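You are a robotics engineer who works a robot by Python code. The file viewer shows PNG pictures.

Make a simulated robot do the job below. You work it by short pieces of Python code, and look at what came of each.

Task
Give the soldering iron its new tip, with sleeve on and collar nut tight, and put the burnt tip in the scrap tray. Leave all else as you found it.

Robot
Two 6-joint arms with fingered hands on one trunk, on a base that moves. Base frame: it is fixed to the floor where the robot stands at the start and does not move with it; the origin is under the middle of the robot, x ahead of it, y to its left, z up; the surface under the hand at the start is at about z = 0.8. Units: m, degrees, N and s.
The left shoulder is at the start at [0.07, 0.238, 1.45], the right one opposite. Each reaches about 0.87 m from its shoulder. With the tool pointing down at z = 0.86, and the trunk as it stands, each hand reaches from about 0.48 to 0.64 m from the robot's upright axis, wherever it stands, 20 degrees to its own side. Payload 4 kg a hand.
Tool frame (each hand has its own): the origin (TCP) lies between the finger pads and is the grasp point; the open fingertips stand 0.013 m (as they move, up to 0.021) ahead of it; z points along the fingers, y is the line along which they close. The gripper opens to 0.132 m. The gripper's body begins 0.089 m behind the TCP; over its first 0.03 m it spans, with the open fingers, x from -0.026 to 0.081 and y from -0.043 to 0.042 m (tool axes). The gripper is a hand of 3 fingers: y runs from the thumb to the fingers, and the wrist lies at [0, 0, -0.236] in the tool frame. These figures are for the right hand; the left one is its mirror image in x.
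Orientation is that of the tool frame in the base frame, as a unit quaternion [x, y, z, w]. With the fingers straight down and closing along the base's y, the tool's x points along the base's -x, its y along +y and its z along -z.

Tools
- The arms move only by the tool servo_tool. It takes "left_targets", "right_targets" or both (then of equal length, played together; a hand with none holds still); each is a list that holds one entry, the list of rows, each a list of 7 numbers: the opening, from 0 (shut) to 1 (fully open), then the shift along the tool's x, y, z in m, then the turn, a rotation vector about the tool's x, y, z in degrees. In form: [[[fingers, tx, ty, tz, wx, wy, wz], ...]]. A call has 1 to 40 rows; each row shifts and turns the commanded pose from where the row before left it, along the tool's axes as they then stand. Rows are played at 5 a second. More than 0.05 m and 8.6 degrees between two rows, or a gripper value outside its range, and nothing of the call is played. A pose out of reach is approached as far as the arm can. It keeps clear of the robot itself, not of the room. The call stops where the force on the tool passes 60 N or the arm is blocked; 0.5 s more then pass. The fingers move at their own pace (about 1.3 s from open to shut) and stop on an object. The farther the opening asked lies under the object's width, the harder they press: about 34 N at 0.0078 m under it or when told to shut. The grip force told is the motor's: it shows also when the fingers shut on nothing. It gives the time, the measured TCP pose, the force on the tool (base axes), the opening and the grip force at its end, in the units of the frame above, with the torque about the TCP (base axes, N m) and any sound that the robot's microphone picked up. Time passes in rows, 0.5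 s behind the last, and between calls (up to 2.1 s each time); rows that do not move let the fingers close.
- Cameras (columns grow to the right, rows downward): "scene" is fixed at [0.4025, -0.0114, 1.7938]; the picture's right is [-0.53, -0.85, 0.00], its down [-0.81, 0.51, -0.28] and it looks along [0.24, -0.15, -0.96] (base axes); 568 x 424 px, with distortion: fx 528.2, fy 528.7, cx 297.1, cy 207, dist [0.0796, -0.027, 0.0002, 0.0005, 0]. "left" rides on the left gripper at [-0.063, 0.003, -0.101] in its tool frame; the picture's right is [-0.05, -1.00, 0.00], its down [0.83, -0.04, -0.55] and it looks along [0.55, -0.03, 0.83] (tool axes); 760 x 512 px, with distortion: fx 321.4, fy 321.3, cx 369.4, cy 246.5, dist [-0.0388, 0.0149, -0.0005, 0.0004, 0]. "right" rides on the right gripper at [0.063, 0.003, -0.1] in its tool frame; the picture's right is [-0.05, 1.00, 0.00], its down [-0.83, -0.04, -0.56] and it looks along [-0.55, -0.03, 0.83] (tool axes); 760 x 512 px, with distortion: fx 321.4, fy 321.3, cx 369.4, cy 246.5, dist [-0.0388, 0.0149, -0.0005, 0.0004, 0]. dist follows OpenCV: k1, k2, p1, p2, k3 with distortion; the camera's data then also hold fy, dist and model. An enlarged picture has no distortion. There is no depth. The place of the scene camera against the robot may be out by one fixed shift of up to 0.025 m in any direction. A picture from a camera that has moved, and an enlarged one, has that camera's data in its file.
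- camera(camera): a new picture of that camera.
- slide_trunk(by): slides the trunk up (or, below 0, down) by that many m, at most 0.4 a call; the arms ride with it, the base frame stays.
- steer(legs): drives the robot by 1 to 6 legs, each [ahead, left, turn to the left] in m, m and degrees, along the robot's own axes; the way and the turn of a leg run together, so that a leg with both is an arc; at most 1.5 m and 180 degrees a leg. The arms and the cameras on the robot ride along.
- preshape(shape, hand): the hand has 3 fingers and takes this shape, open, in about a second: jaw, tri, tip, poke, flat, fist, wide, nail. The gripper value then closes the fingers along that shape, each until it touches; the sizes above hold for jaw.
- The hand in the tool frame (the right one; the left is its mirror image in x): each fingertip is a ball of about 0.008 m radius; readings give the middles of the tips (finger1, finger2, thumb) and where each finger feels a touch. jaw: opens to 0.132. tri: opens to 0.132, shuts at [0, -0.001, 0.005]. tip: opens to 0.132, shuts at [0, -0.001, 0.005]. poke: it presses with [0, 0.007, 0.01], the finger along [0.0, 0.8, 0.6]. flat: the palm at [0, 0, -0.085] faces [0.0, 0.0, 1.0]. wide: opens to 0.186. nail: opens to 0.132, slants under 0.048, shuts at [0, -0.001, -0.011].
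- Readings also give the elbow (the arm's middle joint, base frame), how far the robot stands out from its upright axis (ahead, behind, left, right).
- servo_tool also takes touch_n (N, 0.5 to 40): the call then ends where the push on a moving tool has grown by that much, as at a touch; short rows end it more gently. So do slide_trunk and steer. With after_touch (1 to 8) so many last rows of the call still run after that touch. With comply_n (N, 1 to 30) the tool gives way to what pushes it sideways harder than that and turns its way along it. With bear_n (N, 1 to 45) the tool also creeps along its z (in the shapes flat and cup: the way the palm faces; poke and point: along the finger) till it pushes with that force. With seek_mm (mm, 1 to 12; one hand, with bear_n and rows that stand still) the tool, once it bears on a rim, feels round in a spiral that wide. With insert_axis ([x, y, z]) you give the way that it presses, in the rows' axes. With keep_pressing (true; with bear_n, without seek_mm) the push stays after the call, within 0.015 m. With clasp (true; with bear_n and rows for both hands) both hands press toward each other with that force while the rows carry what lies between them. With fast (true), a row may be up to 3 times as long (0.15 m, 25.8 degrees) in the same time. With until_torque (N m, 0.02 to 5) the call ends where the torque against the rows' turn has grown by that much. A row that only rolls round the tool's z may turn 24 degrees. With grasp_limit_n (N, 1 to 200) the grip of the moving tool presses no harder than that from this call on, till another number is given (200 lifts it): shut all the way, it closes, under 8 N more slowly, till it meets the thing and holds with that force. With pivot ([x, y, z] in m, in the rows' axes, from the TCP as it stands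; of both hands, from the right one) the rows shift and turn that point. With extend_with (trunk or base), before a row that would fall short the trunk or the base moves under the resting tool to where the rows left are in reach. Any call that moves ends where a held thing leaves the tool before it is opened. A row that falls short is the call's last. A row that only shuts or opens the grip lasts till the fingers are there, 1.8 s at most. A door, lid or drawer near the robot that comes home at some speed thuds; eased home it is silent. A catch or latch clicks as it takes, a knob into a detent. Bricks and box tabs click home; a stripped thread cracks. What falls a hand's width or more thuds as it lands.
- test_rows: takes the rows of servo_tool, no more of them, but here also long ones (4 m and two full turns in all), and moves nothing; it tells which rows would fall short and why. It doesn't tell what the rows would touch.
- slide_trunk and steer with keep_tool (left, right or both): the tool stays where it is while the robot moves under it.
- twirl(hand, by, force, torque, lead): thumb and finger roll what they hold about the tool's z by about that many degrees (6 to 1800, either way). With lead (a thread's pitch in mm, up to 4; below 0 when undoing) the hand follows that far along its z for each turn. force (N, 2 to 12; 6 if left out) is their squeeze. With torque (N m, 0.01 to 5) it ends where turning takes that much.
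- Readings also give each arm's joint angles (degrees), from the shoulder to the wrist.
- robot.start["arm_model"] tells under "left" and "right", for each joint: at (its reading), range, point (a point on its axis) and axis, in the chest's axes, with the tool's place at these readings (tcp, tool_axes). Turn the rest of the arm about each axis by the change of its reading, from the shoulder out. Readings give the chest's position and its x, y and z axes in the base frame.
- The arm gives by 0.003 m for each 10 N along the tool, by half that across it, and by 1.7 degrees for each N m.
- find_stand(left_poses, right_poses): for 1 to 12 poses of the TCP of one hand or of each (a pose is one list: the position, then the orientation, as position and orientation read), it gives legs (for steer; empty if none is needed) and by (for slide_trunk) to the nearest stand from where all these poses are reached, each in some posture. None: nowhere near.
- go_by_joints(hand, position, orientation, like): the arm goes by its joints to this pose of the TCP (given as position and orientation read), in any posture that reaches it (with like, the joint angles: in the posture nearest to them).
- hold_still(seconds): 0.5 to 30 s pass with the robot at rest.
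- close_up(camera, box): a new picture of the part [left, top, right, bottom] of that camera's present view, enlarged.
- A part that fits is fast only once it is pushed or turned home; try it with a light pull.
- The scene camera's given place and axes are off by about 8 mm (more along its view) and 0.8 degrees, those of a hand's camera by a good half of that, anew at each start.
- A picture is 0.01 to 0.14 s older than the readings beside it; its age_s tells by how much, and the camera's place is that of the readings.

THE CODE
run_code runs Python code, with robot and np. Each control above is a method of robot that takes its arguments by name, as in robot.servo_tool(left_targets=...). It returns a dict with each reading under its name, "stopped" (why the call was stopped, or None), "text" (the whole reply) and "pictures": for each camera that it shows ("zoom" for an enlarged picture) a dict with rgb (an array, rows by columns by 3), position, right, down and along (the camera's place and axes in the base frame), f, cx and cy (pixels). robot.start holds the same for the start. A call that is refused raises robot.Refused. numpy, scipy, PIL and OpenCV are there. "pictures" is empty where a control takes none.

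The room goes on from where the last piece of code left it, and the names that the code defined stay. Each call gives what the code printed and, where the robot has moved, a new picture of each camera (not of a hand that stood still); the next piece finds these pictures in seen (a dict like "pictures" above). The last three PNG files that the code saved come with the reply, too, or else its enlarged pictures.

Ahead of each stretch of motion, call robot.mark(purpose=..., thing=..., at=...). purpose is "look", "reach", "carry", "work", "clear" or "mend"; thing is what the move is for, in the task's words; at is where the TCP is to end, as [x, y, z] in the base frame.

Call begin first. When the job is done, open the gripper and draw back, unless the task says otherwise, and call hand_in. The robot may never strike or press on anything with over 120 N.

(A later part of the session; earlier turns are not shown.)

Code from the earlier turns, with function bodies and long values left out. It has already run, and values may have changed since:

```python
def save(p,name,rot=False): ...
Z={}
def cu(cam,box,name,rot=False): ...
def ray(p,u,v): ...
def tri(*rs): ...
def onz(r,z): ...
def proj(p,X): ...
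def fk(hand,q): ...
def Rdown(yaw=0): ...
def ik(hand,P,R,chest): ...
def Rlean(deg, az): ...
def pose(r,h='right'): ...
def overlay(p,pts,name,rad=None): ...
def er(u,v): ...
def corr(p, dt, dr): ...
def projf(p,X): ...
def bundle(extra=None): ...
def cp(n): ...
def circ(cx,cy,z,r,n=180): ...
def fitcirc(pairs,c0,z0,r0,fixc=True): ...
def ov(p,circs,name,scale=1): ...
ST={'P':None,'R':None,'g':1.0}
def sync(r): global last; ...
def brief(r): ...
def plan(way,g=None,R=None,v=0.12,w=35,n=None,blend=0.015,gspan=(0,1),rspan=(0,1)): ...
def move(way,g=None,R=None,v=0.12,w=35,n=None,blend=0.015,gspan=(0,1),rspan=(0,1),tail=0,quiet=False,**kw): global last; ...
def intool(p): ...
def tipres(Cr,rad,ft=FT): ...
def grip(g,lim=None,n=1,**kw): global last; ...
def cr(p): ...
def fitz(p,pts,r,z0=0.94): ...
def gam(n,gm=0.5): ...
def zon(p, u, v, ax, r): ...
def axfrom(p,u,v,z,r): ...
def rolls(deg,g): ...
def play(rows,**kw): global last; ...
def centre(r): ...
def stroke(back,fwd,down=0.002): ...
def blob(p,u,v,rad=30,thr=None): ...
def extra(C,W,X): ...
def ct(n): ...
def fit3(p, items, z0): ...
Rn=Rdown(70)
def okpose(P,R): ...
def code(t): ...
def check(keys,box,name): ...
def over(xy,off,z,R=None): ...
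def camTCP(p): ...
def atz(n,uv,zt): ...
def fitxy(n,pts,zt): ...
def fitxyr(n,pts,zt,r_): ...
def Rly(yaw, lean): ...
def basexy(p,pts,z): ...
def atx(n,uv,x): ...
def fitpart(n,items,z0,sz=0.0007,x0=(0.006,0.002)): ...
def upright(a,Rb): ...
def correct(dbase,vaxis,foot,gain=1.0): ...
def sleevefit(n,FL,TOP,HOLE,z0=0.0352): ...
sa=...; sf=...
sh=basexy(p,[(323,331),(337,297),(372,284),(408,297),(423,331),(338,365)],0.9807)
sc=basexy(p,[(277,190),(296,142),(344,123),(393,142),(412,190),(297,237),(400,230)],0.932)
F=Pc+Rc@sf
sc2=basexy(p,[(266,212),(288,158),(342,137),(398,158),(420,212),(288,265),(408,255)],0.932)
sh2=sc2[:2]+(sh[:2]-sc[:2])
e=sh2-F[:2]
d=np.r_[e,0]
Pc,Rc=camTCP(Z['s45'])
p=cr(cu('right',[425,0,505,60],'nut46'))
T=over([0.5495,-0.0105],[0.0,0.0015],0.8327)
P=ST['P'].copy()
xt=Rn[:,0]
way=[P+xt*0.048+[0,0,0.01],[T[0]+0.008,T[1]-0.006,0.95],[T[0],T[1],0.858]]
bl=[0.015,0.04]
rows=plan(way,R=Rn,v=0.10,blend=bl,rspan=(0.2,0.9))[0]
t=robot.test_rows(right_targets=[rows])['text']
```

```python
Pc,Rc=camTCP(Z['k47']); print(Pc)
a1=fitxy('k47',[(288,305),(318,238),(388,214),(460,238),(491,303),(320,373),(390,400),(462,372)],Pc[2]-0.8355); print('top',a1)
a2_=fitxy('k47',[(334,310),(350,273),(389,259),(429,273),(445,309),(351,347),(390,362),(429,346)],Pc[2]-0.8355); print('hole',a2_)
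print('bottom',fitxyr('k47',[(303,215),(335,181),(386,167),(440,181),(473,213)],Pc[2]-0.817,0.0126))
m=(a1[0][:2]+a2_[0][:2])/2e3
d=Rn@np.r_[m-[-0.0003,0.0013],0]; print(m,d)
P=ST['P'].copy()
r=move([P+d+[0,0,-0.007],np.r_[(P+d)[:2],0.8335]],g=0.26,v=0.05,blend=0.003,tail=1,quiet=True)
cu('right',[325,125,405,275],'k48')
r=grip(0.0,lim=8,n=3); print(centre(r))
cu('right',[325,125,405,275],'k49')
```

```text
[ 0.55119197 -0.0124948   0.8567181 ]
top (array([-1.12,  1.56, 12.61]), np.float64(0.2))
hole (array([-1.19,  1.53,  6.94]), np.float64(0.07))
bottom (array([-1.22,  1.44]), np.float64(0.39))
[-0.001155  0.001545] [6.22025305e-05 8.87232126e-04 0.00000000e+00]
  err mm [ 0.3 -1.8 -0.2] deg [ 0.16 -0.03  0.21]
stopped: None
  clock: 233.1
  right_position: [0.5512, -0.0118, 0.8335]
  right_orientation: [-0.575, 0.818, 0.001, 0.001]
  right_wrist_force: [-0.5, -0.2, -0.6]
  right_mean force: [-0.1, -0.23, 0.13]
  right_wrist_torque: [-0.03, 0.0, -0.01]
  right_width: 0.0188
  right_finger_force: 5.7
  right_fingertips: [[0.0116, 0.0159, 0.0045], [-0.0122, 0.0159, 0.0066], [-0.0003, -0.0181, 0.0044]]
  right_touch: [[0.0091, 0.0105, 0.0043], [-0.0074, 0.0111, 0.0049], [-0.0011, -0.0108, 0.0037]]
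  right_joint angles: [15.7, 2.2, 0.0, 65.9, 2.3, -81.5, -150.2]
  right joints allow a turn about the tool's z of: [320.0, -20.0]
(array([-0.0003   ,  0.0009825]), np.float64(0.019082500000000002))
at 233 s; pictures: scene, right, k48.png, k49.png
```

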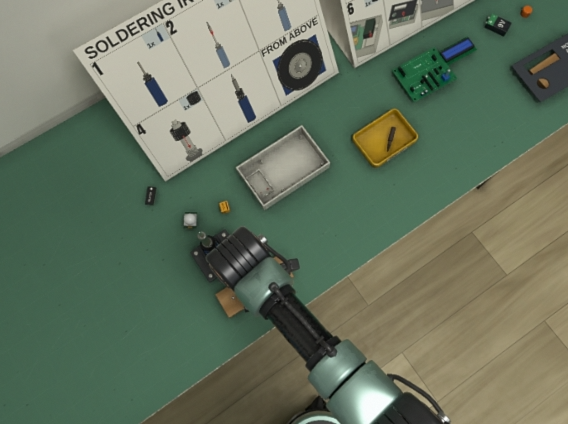

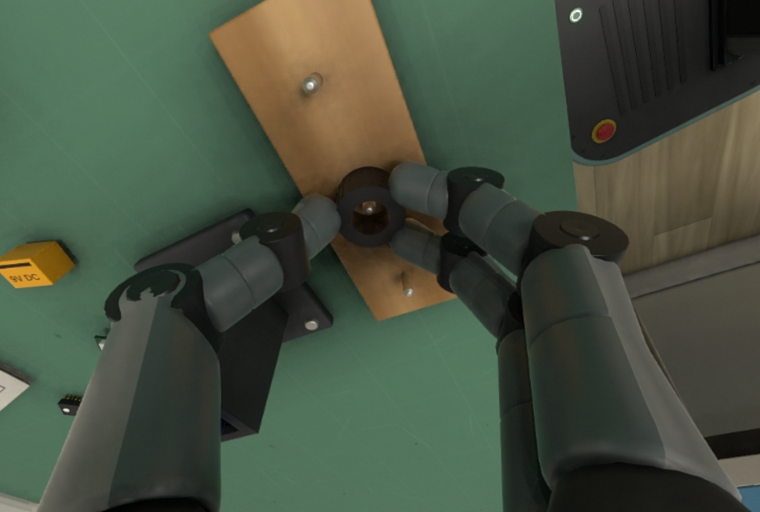

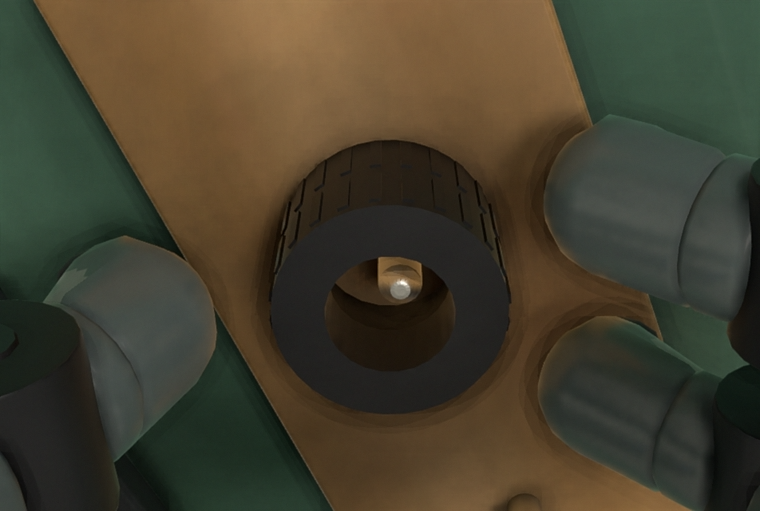

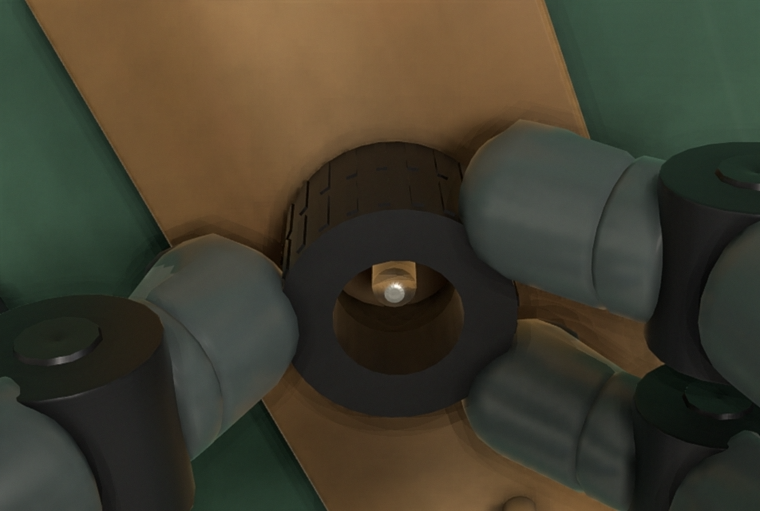

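```python
Pc,Rc=camTCP(Z['k49']); print(Pc)
nz=0.8333-0.8355
h_=fitxy('k49',[(332,318),(351,276),(398,260),(445,276),(464,317),(351,359),(398,375),(445,358)],nz); print('hole',h_)
print('top',fitxy('k49',[(284,285),(330,227),(397,209),(450,220),(320,392),(398,417),(455,403),(517,315)],nz))
print('bottom',fitxyr('k49',[(298,188),(335,155),(388,142),(440,152)],nz+0.0185,0.0126))
NH=np.r_[h_[0][:2]/1e3,nz]
R80=Rdown(80)
T=over([0.6361,0.0190],NH[:2],1.031,R80); print(T)
robot.mark(purpose='carry',thing='collar nut',at=[float(T[0]),float(T[1]),0.945])
P=ST['P'].copy()
way=[[P[0],P[1],0.93],[0.60,0.0,1.036],[T[0]-0.006,T[1]-0.003,T[2]+0.004],list(T)]
bl=[0.04,0.025,0.004]
rows=plan(way,R=R80,v=0.10,blend=bl,rspan=(0.2,0.9))[0]; t=robot.test_rows(right_targets=[rows])['text']; print(len(rows),t)
if 'every row' in t:
    r=move(way,R=R80,v=0.10,blend=bl,rspan=(0.2,0.9),tail=2)
    cu('right',[325,105,405,255],'k50')
```

```text
[ 0.55178626 -0.01258133  0.83426761]
hole (array([-1.31,  2.32,  7.05]), np.float64(0.07))
top (array([-1.3 ,  2.31, 12.61]), np.float64(0.08))
bottom (array([-1.03,  1.46]), np.float64(0.12))
[0.63815727 0.01730704 1.031     ]
17 every row is in reach
right fingertips at the last pose, as now bent (base frame): [[0.619, 0.008, 1.025], [0.623, 0.031, 1.024], [0.655, 0.014, 1.026]]
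stopped: None
  clock: 237.0
  right_position: [0.6377, 0.0173, 1.0309]
  right_orientation: [-0.644, 0.765, 0.0, 0.001]
  right_wrist_force: [-0.8, -0.8, 0.1]
  right_mean force: [0.28, -0.16, -0.04]
  right_wrist_torque: [0.01, -0.03, -0.03]
  right_width: 0.0178
  right_finger_force: 8.5
  right_fingertips: [[0.0123, 0.0162, 0.0039], [-0.0122, 0.0159, 0.0047], [-0.0003, -0.0181, 0.0044]]
  right_touch: [[0.0094, 0.01, 0.0041], [-0.0078, 0.0112, 0.0048], [-0.0006, -0.0107, 0.0035]]
  right_joint angles: [34.0, 0.9, 0.0, 74.6, 0.8, -108.3, -159.3]
  right joints allow a turn about the tool's z of: [330.0, -10.0]
  err mm [-0.5 -0.  -0.1] deg [ 0.07 -0.09  0.18]
at 237 s; pictures: scene, right, k50.png
```

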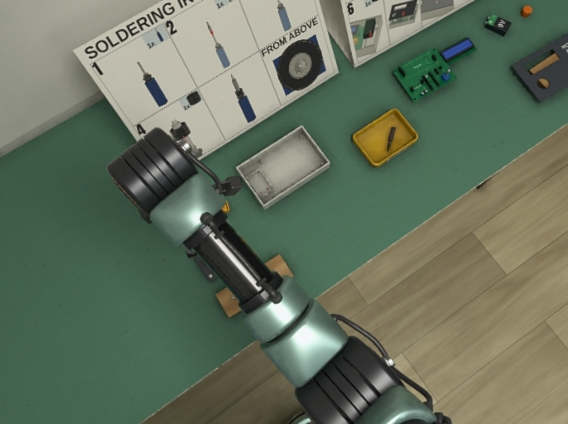

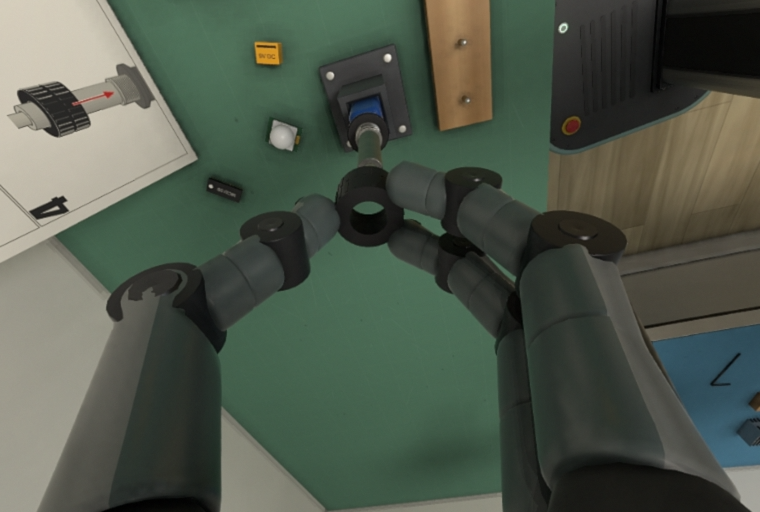

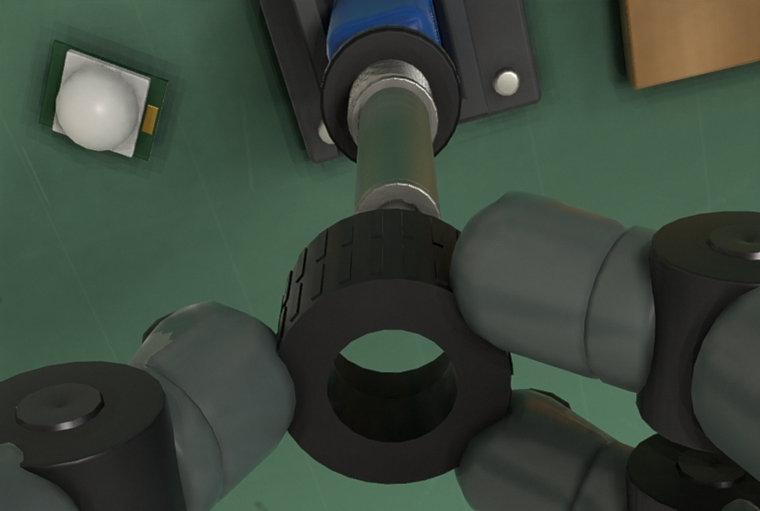

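```python
Pc,Rc=camTCP(Z['k50']); print(Pc)
h_=fitxy('k50',[(327,388),(346,346),(392,329),(439,346),(458,387),(346,428),(392,443),(439,427)],nz); print('hole',h_)
print('top',fitxy('k50',[(279,350),(325,297),(392,279),(445,290),(315,460),(392,484),(450,470),(511,385)],nz))
print('bottom',fitxyr('k50',[(295,256),(333,222),(388,209),(438,219)],nz+0.0185,0.0126))
st_=fitxyr('k50',[(356,214),(370,192),(398,183),(426,193),(439,214)],Pc[2]-0.9838,0.0064); print('sleeve top',st_)
print('flange',fitxy('k50',[(323,96),(343,48),(391,31),(440,48),(460,96),(345,147),(440,146)],Pc[2]-0.922))
e=(st_[0]-h_[0][:2]-[0,-0.3])/1e3; d=R80@np.r_[e,0]; print(e)
P=ST['P'].copy()
r=move([P+d+[0,0,-0.006],np.r_[(P+d)[:2],0.9925]],v=0.04,blend=0.003,tail=2,touch_n=2)
cu('right',[325,105,405,255],'k51'); gam('k51',0.6)
```

```text
[0.63615644 0.01717588 1.02984736]
hole (array([-1.37,  1.73,  7.  ]), np.float64(0.1))
top (array([-1.29,  1.69, 12.53]), np.float64(0.18))
bottom (array([-0.83,  1.2 ]), np.float64(0.13))
sleeve top (array([-2.04,  2.72]), np.float64(0.18))
flange (array([-0.72,  2.32, 12.87]), np.float64(0.44))
[-0.00067  0.00129]
stopped: None
  clock: 239.2
  right_position: [0.6373, 0.0171, 0.9927]
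  right_orientation: [-0.644, 0.765, -0.001, 0.001]
  right_wrist_force: [-0.1, 0.3, 0.6]
  right_mean force: [0.28, 0.65, 0.06]
  right_wrist_torque: [-0.02, 0.01, 0.0]
  right_width: 0.0178
  right_finger_force: 7.9
  right_fingertips: [[0.0123, 0.0162, 0.0039], [-0.0122, 0.0159, 0.0047], [-0.0003, -0.0181, 0.0044]]
  right_touch: [[0.0091, 0.0103, 0.0039], [-0.0082, 0.0106, 0.0048], [-0.0008, -0.0107, 0.004]]
  right_joint angles: [32.6, 0.8, 0.0, 69.7, 0.7, -102.0, -159.3]
  right joints allow a turn about the tool's z of: [330.0, -10.0]
  err mm [ 0.3 -1.1  0.2] deg [-0.01 -0.16  0.18]
at 239 s; pictures: scene, right, k51.png, g_k51.png
```

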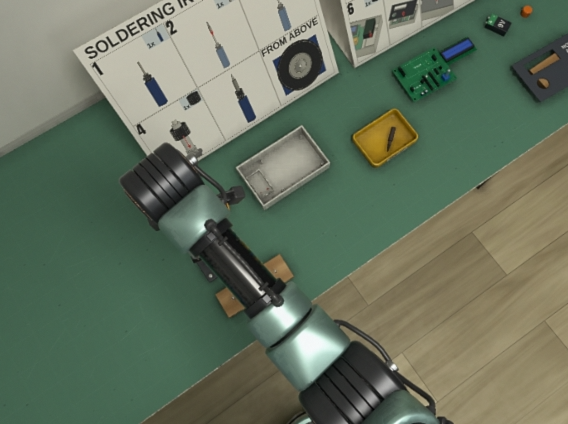

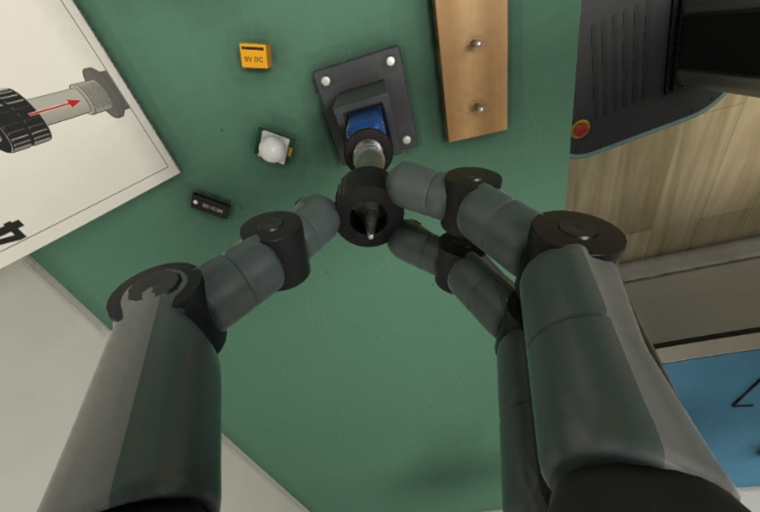

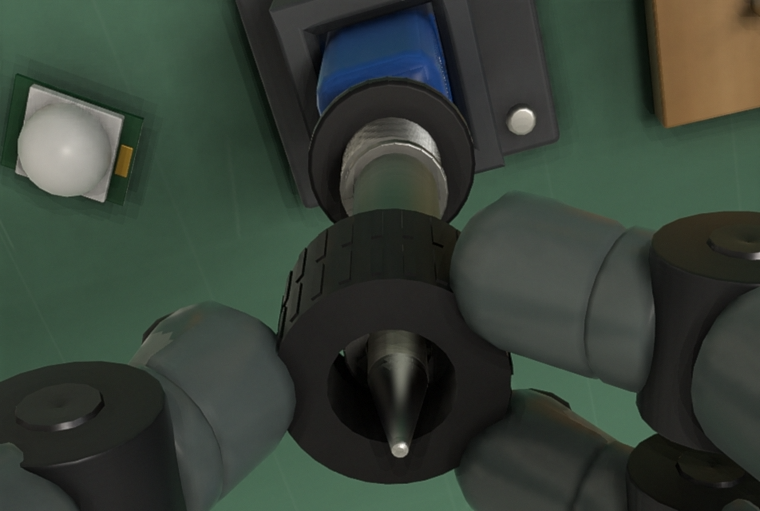

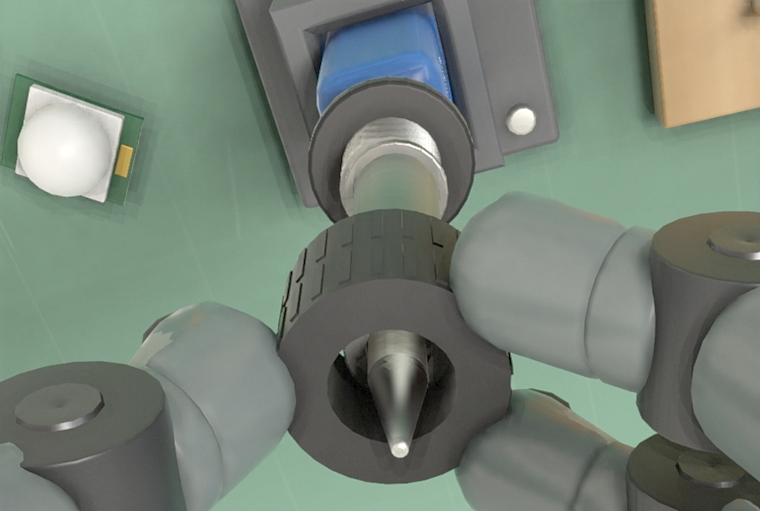

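```python
Pc,Rc=camTCP(Z['k51']); print(Pc)
zt=0.5*(Pc[2]+0.9927)
t_=atz('k51',(400,450),zt-1.0057)*1e3; c_=fitxyr('k51',[(367,378),(377,359),(397,352),(418,359),(427,378)],zt-0.9916,0.0033)[0]
print('tip',t_,'cone',c_,'flange',fitxy('k51',[(311,163),(334,103),(391,80),(450,103),(473,163)],zt-0.922))
hole=np.array([-1.2,1.5])
e=(0.5*(t_[:2]+c_)-hole)/1e3; print(e); d=R80@np.r_[e,0]
P=ST['P'].copy()
r=move([P+d+[0,0,-0.002],P+d+[0,0,-0.016]],v=0.012,blend=0.001,touch_n=2)
cu('right',[325,125,405,275],'k52'); gam('k52',0.6)
```

```text
[0.63828433 0.01732665 0.99212178]
tip [ -2.1361666    2.37796958 -13.28910877] cone [-1.92  2.24] flange (array([-0.67,  2.17, 13.11]), np.float64(0.09))
[-0.00082808  0.00080898]
stopped: stopped in row 4 (right hand): the force on the tool changed by as much as was asked; the commanded pose now lies on the row's line, as far along as the tool got
  clock: 240.6
  right_position: [0.6365, 0.0191, 0.9907]
  right_orientation: [-0.644, 0.765, -0.001, 0.001]
  right_wrist_force: [0.4, -0.2, 1.6]
  right_wrist_torque: [0.02, 0.01, -0.02]
  right_width: 0.0179
  right_finger_force: 7.6
  right_fingertips: [[0.0113, 0.0153, 0.0038], [-0.0121, 0.015, 0.005], [-0.0003, -0.0181, 0.0044]]
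  right_touch: [[0.0095, 0.0104, 0.0042], [-0.0082, 0.0108, 0.0042], [-0.0011, -0.011, 0.0046]]
  right_joint angles: [32.3, 0.6, 0.0, 69.8, 0.6, -101.8, -159.3]
  right joints allow a turn about the tool's z of: [330.0, -10.0]
  stopped in row 4 (right hand): the force on the tool changed by as much as was asked; the commanded pose now lies on the row's line, as far along as the tool got
  err mm [ 0.1 -0.  14.2] deg [-0.01 -0.16  0.18]
at 241 s; pictures: scene, k52.png, g_k52.png
```

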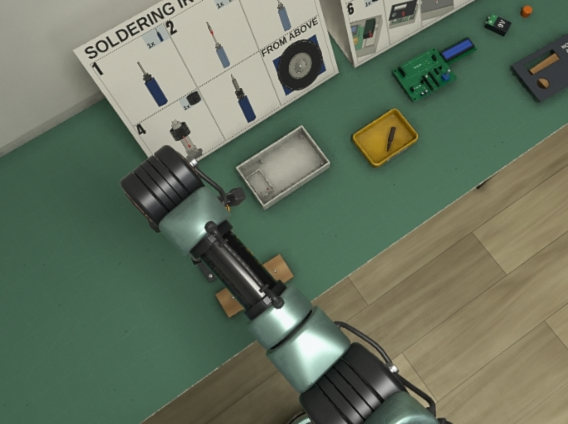

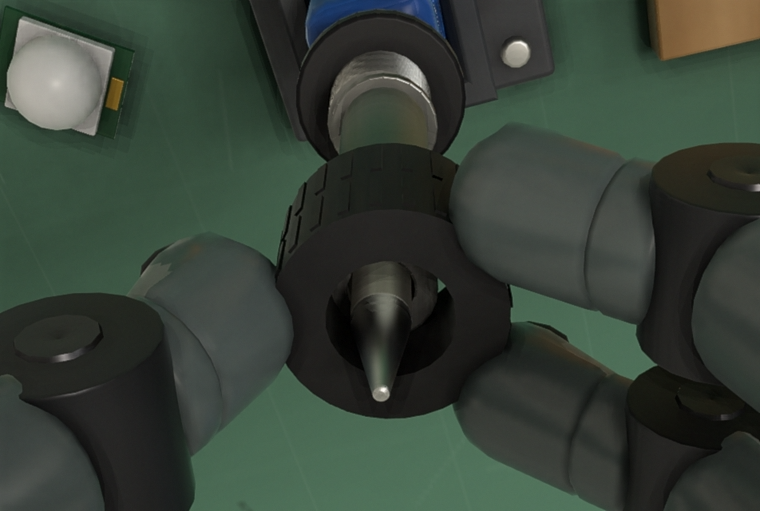

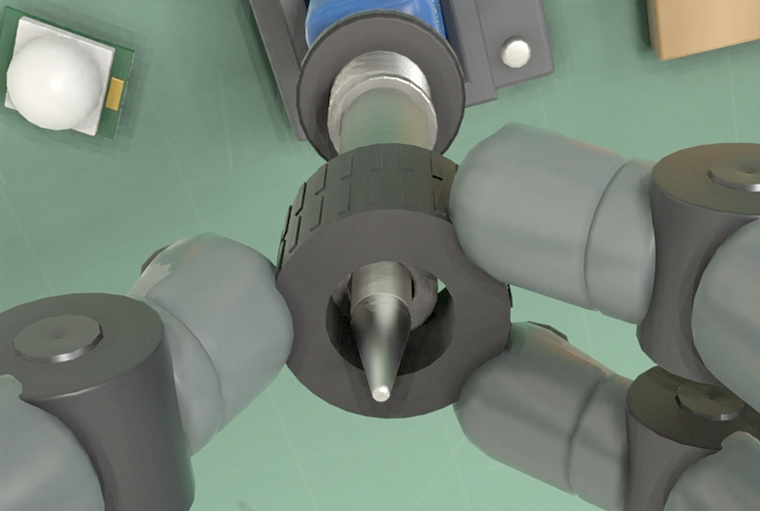

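```python
Pc,Rc=camTCP(Z['k52']); print(Pc)
zt=0.5*(Pc[2]+0.9907)
t_=atz('k52',(380,394),zt-1.0057)*1e3; c_=fitxyr('k52',[(350,318),(360,299),(380,292),(401,299),(411,318)],zt-0.9916,0.0033)[0]
h_=fitxy('k52',[(325,319),(344,277),(390,261),(437,277),(455,318),(344,359),(437,358)],nz)
print('tip',t_,'cone',c_,'hole',h_,'flange',fitxy('k52',[(299,97),(322,37),(380,14),(440,37),(463,97)],zt-0.922))
print('sleeve top far edge',fitxyr('k52',[(437,290),(432,310),(415,328)],zt-0.9838,0.0064))
print('sleeve flange',fitxy('k52',[(328,125),(343,92),(381,77),(420,91),(437,125)],zt-0.934))
```

```text
[0.63534649 0.01665791 0.98984133]
tip [ -2.04930608   0.41434199 -15.42933477] cone [-1.71  0.45] hole (array([-1.33,  1.5 ,  6.97]), np.float64(0.07)) flange (array([-0.43,  0.43, 13.1 ]), np.float64(0.13))
sleeve top far edge (array([-8.17, 10.87]), np.float64(0.81))
sleeve flange (array([-1.61,  0.59,  8.28]), np.float64(0.07))
at 241 s; pictures: none, as the robot has not moved
```

```python
P=ST['P'].copy(); d=R80@np.array([-0.0005,-0.0009,0])
r=move([P+d+[0,0,0.0018]],R=R80,n=2,tail=2)
cu('right',[325,125,405,275],'k53'); gam('k53',0.6)
```

```text
stopped: None
  clock: 241.5
  right_position: [0.6368, 0.0178, 0.9903]
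  right_orientation: [-0.644, 0.765, -0.001, 0.001]
  right_wrist_force: [-0.3, -0.7, -0.6]
  right_mean force: [-0.46, -0.32, 0.09]
  right_wrist_torque: [0.0, -0.01, 0.03]
  right_width: 0.0178
  right_finger_force: 8.0
  right_fingertips: [[0.0113, 0.0153, 0.0038], [-0.012, 0.0163, 0.0055], [-0.0003, -0.0181, 0.0044]]
  right_touch: [[0.0103, 0.0098, 0.004], [-0.0081, 0.0104, 0.0051], [-0.0008, -0.0113, 0.0041]]
  right_joint angles: [32.5, 0.6, 0.0, 69.6, 0.6, -101.8, -159.3]
  right joints allow a turn about the tool's z of: [330.0, -10.0]
  err mm [-0.7 -1.6 -2.2] deg [-0.01 -0.16  0.18]
at 242 s; pictures: scene, k53.png, g_k53.png
```

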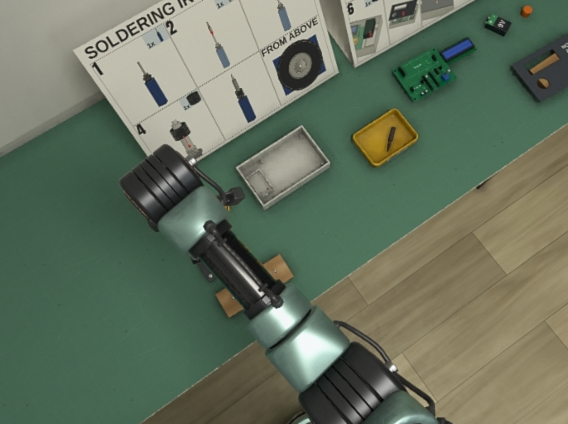

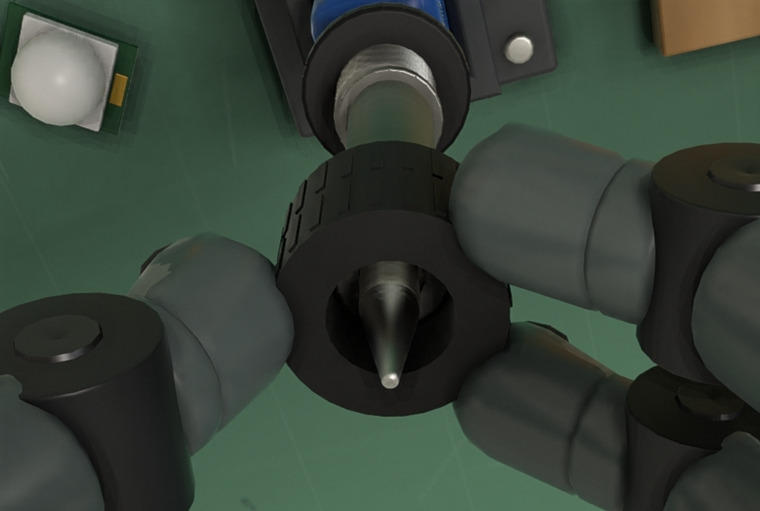

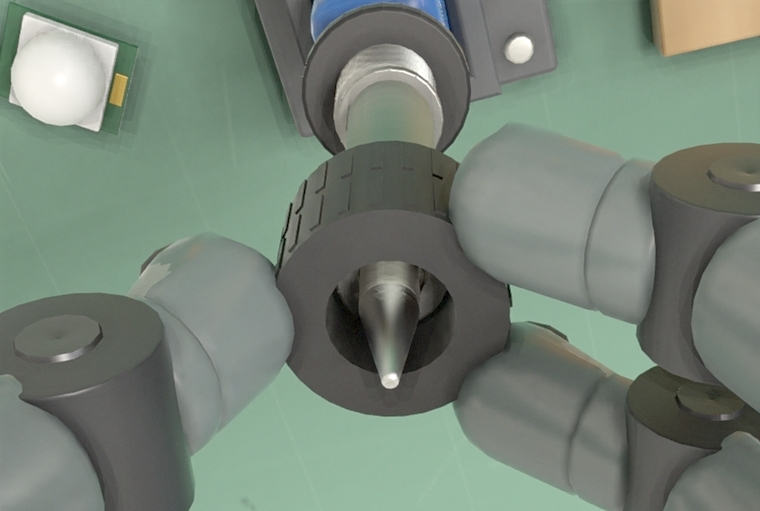

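```python
P=ST['P'].copy()
r=move([P+[0,0,-0.012]],v=0.012,touch_n=2)
if not r['stopped']:
    P=ST['P'].copy()
    r=move([P+[0,0,-0.042]],v=0.03,touch_n=2.5)
cu('right',[325,125,405,275],'k54'); gam('k54',0.6)
```

```text
stopped: None
  clock: 243.2
  right_position: [0.6368, 0.0186, 0.9788]
  right_orientation: [-0.644, 0.765, -0.001, 0.001]
  right_wrist_force: [0.0, -0.5, -0.2]
  right_wrist_torque: [0.03, -0.02, 0.01]
  right_width: 0.017
  right_finger_force: 7.9
  right_fingertips: [[0.013, 0.0159, 0.0047], [-0.012, 0.0163, 0.0055], [0.0, -0.0178, 0.0037]]
  right_touch: [[0.0092, 0.0101, 0.0053], [-0.0083, 0.0117, 0.005], [-0.0019, -0.011, 0.0043]]
  right_joint angles: [32.3, 0.6, 0.0, 67.8, 0.6, -99.9, -159.3]
  right joints allow a turn about the tool's z of: [330.0, -10.0]
  err mm [-0.7 -0.8 -1.7] deg [-0.01 -0.16  0.18]
stopped: stopped in row 10 (right hand): the force on the tool changed by as much as was asked; the commanded pose now lies on the row's line, as far along as the tool got
  clock: 245.8
  right_position: [0.6371, 0.0197, 0.9431]
  right_orientation: [-0.644, 0.765, 0.0, 0.001]
  right_wrist_force: [-0.6, -0.4, 0.7]
  right_wrist_torque: [0.01, 0.01, 0.0]
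  right_width: 0.017
  right_finger_force: 7.8
  right_fingertips: [[0.013, 0.0159, 0.0047], [-0.012, 0.0163, 0.0055], [0.0, -0.0178, 0.0037]]
  right_touch: [[0.0094, 0.0102, 0.0047], [-0.008, 0.0111, 0.0045], [-0.0013, -0.0113, 0.0032]]
  right_joint angles: [32.3, 0.6, 0.0, 61.3, 0.6, -93.3, -159.3]
  right joints allow a turn about the tool's z of: [330.0, -10.0]
  stopped in row 10 (right hand): the force on the tool changed by as much as was asked; the commanded pose now lies on the row's line, as far along as the tool got
  err mm [-0.4  0.3  4.6] deg [ 0.07 -0.09  0.18]
at 246 s; pictures: scene, right, k54.png, g_k54.png
```

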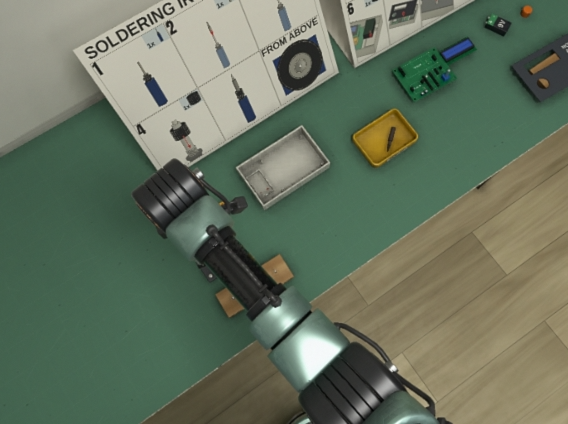

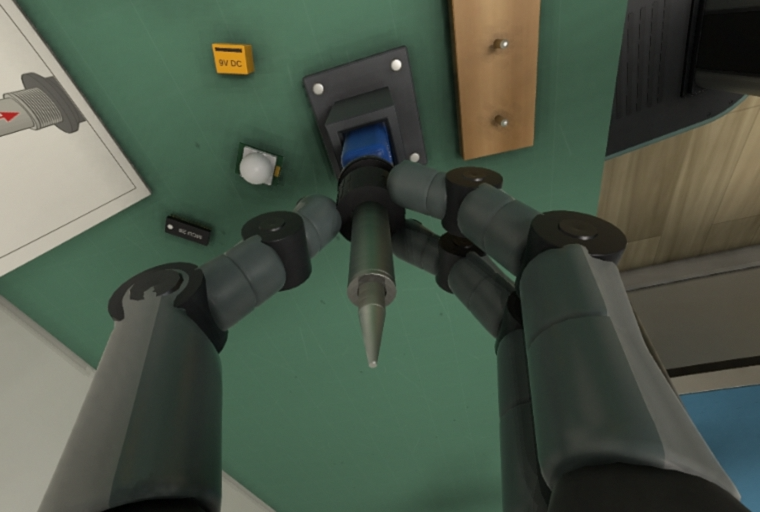

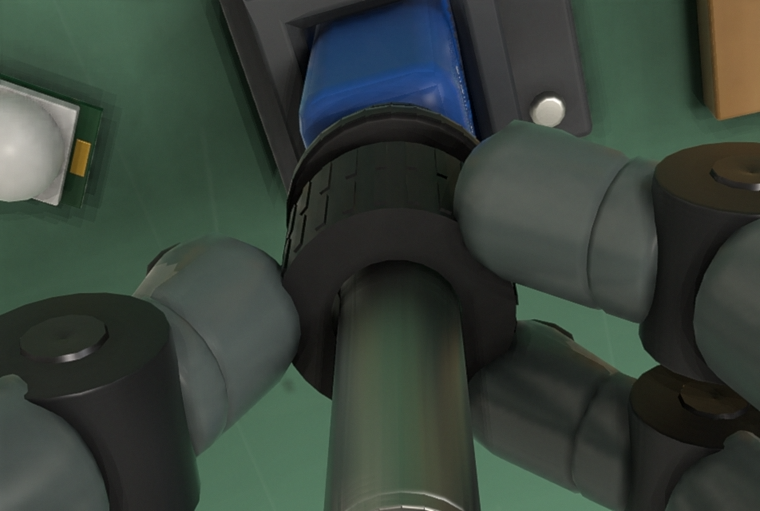

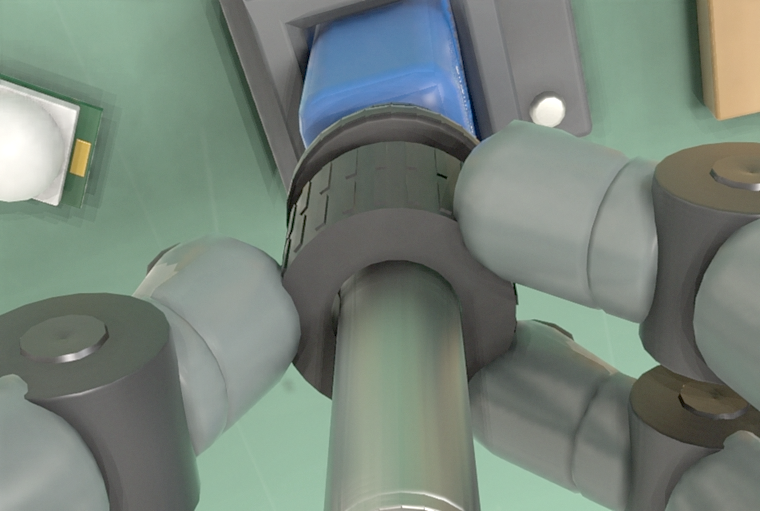

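```python
robot.mark(purpose='work',thing='collar nut',at=[0.6365,0.0193,0.939])
r=play(rolls(310,0.0),pivot=[-0.0008,0.0019,0.0],bear_n=3,until_torque=0.15,grasp_limit_n=10)
cu('right',[325,125,405,275],'k55'); gam('k55',0.6); cu('right',[280,250,470,378],'c55')
print(camTCP(Z['k55'])[0])
```

```text
stopped: None
  clock: 250.1
  right_position: [0.6368, 0.0193, 0.9412]
  right_orientation: [0.907, -0.421, 0.002, 0.002]
  right_wrist_force: [0.2, -0.6, 2.4]
  right_wrist_torque: [-0.01, 0.06, 0.01]
  right_width: 0.0191
  right_finger_force: 10.1
  right_fingertips: [[0.0124, 0.0144, 0.004], [-0.012, 0.0163, 0.0055], [0.0005, -0.0177, 0.0026]]
  right_touch: [[0.0074, 0.0101, 0.0041], [-0.0071, 0.0128, 0.0045], [-0.0014, -0.0097, 0.0033]]
  right_joint angles: [32.4, 0.2, 0.0, 60.7, -0.1, -92.9, 150.8]
  right joints allow a turn about the tool's z of: [20.0, -320.0]
  err mm [0. 0. 0.] deg [0. 0. 0.]
[0.63753502 0.01894036 0.9401749 ]
at 250 s; pictures: scene, right, k55.png, g_k55.png, c55.png
```

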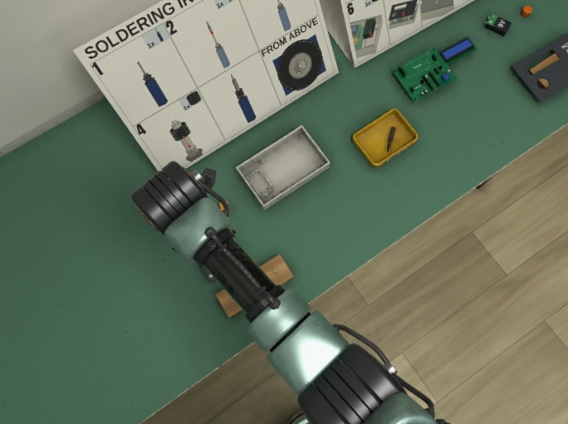

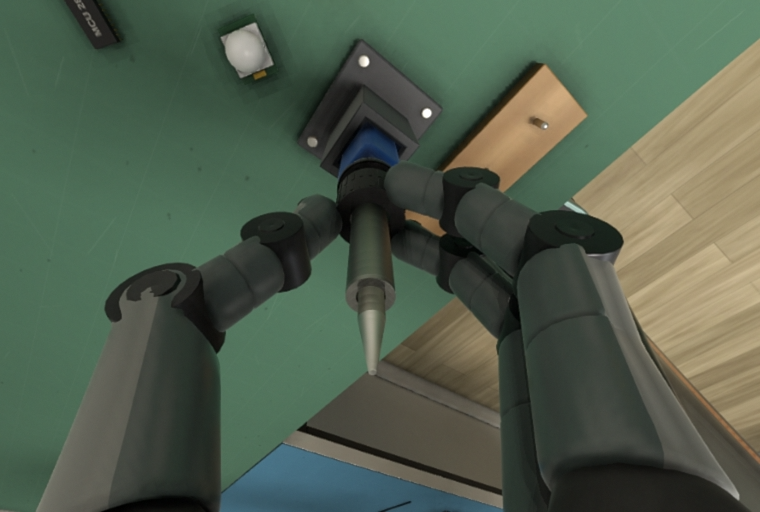

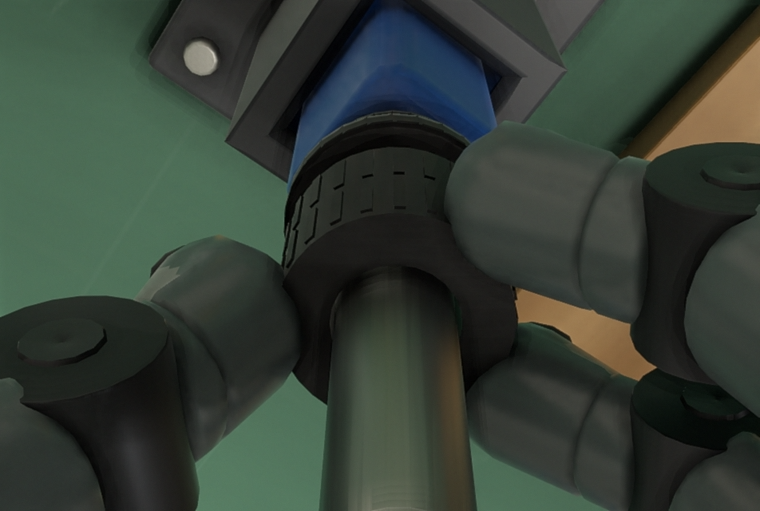

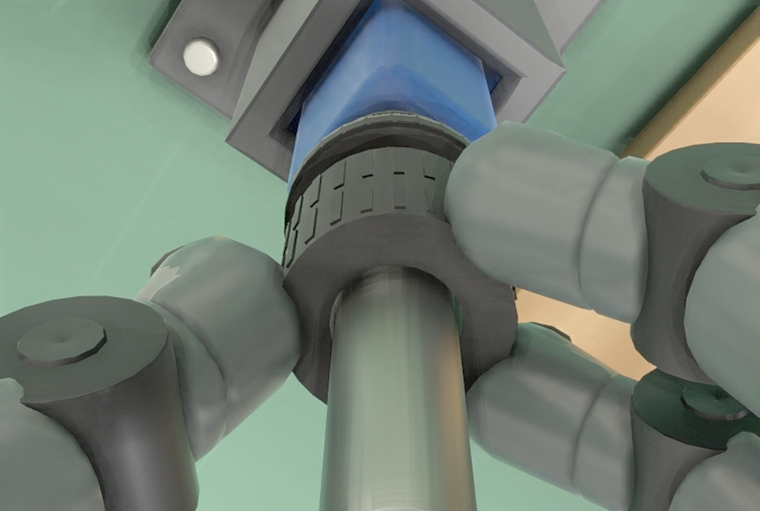

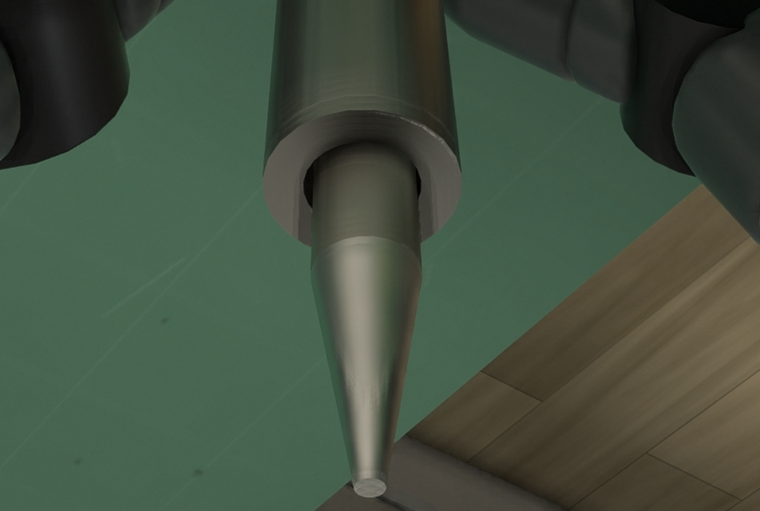

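```python
PV=[-0.0008,0.0019,0.0]
def tighten(back=310,fwd=310,tq=0.15,lim=10):
    r=play([[0.26,0,0,0,0,0,0]]+rolls(-back,0.26)+[[0,0,0,0,0,0,0]],pivot=PV,grasp_limit_n=lim)
    c,Rr=centre(r); print('centre',(c*1e3).round(1),round(Rr,4))
    r=play(rolls(fwd,0.0),pivot=[float(0.5*(c[0]+PV[0])),float(0.5*(c[1]+0.0008+PV[1])),0.0],bear_n=2,until_torque=tq)
    return r
r=tighten()
cu('right',[325,125,405,275],'k56'); gam('k56',0.6); print(camTCP(Z['k56'])[0])
```

```text
stopped: None
  clock: 256.0
  right_position: [0.6377, 0.0175, 0.9393]
  right_orientation: [-0.643, 0.766, -0.001, 0.0]
  right_wrist_force: [-0.3, 0.4, 0.3]
  right_wrist_torque: [-0.01, -0.01, 0.0]
  right_width: 0.0182
  right_finger_force: 4.4
  right_fingertips: [[0.0122, 0.0147, 0.0066], [-0.012, 0.0169, 0.005], [-0.0005, -0.0184, 0.0048]]
  right_touch: [[0.0074, 0.0089, 0.0064], [-0.0069, 0.0106, 0.005], [-0.0015, -0.011, 0.004]]
  right_joint angles: [32.3, 0.6, 0.0, 60.8, 0.6, -92.9, -159.3]
  right joints allow a turn about the tool's z of: [330.0, -10.0]
  err mm [ 0.9 -1.8 -1.9] deg [ 0.22  0.04 -0.18]
centre [-1.3  0.9] 0.0193
stopped: None
  clock: 260.6
  right_position: [0.6366, 0.0196, 0.9388]
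  right_orientation: [0.906, -0.423, -0.002, 0.002]
  right_wrist_force: [-0.4, -0.1, 1.9]
  right_wrist_torque: [0.0, 0.04, 0.0]
  right_width: 0.0169
  right_finger_force: 9.4
  right_fingertips: [[0.0119, 0.0154, 0.0043], [-0.0116, 0.0148, 0.0053], [0.0, -0.0176, 0.0027]]
  right_touch: [[0.0073, 0.0103, 0.0042], [-0.007, 0.011, 0.004], [-0.0006, -0.0103, 0.0025]]
  right_joint angles: [32.9, 0.4, 0.0, 59.4, 0.4, -92.4, 150.9]
  right joints allow a turn about the tool's z of: [20.0, -320.0]
  err mm [0. 0. 0.] deg [0. 0. 0.]
[0.63861079 0.02029606 0.93828903]
at 261 s; pictures: scene, k56.png, g_k56.png
```

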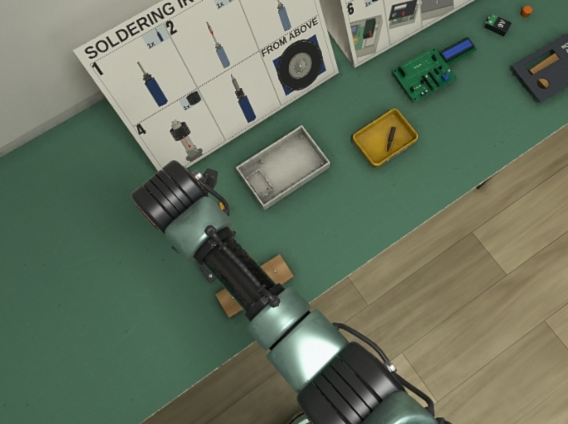

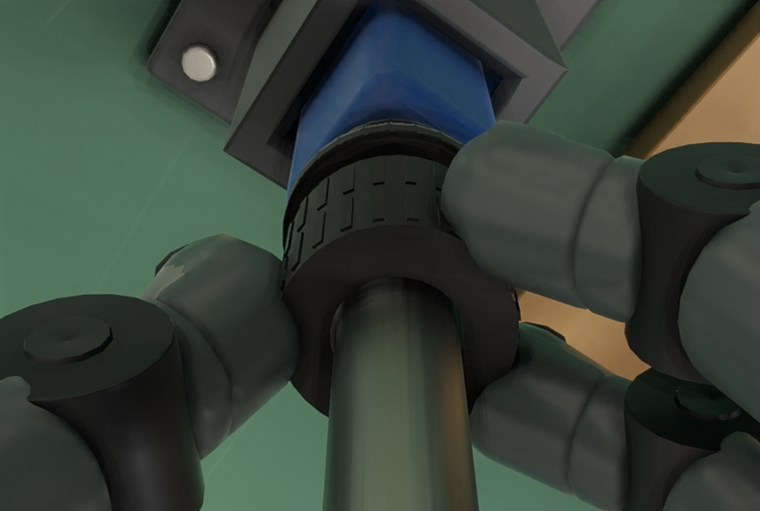

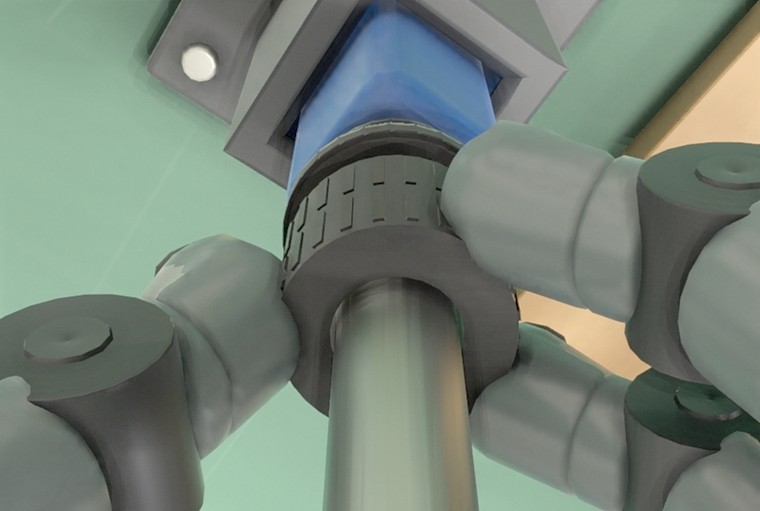

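```python
def nutpics(tag):
    cu('right',[335,145,405,215],'m'+tag); gam('m'+tag,0.55); cu('right',[330,255,420,335],'q'+tag)
nutpics('56')
```

```text
at 261 s; pictures: m56.png, g_m56.png, q56.png
```

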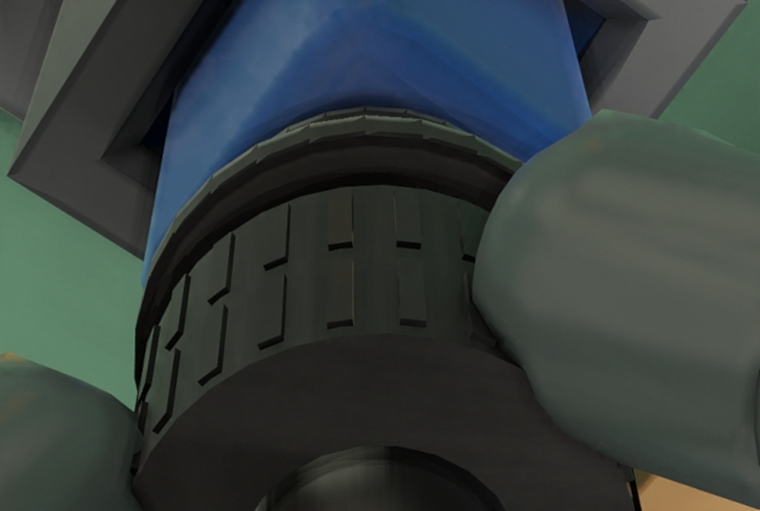

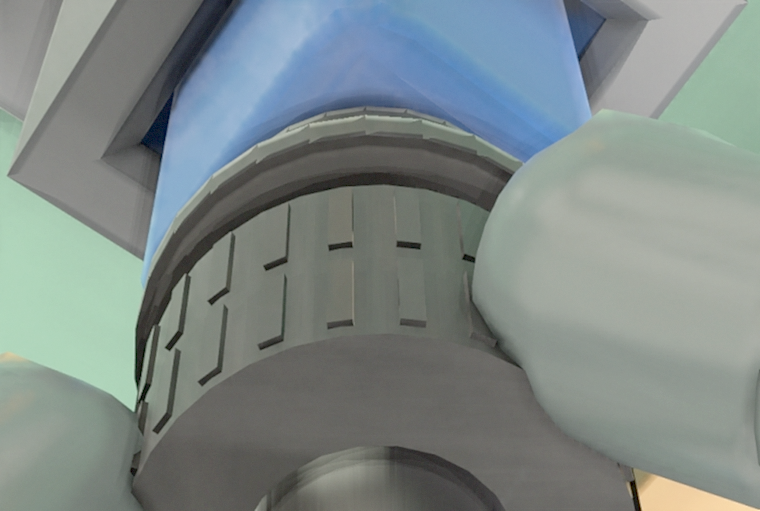

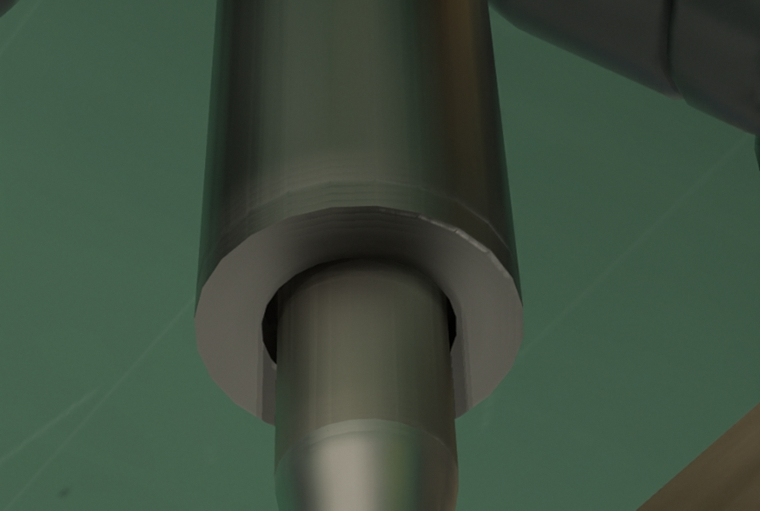

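```python
def nutz(n,fl,nb,nh,n2,st):
    p=cr(Z[n]); p2=cr(Z[n2])
    a0=axfrom(p,*fl,0.922,0.0135); a1=axfrom(p2,*st,0.9838,0.0063)
    ab=a0+(a1-a0)*0.05; at=a0+(a1-a0)*0.35
    return 'bottom %.4f top %.4f'%(zon(p,*nb,ab,0.0126),zon(p,*nh,at,0.00695)),a0.round(4),a1.round(4)
print('start',nutz('a4',(350,199),(350,210),(352,345),'a4c',(362,63)))
print('1 turn',nutz('a6',(358,156),(358,172),(358,302),'c6',(379,36)))
print('3 turns',nutz('a8',(376,142),(376,167),(378,298),'c8',(365,87)))
print('3.8 turns',nutz('a9',(376,142),(376,168),(378,296),'c9',(363,71)))
print('on 1',nutz('k55',(393,123),(393,147),(396,267),'c55',(363,111)))
print('on 2',nutz('m56',(368,140),(370,185),(382,446),'q56',(358,207)))
```

```text
start ('bottom 0.9228 top 0.9416', array([0.6367, 0.0182]), array([0.6364, 0.0189]))
1 turn ('bottom 0.9241 top 0.9422', array([0.6358, 0.02  ]), array([0.6365, 0.0201]))
3 turns ('bottom 0.9268 top 0.9449', array([0.6355, 0.0191]), array([0.6356, 0.0193]))
3.8 turns ('bottom 0.9273 top 0.9453', array([0.6351, 0.0192]), array([0.6355, 0.0197]))
on 1 ('bottom 0.9272 top 0.9452', array([0.6354, 0.0178]), array([0.6353, 0.0185]))
on 2 ('bottom 0.9260 top 0.9438', array([0.6363, 0.0198]), array([0.6356, 0.0205]))
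at 261 s; pictures: none, as the robot has not moved
```

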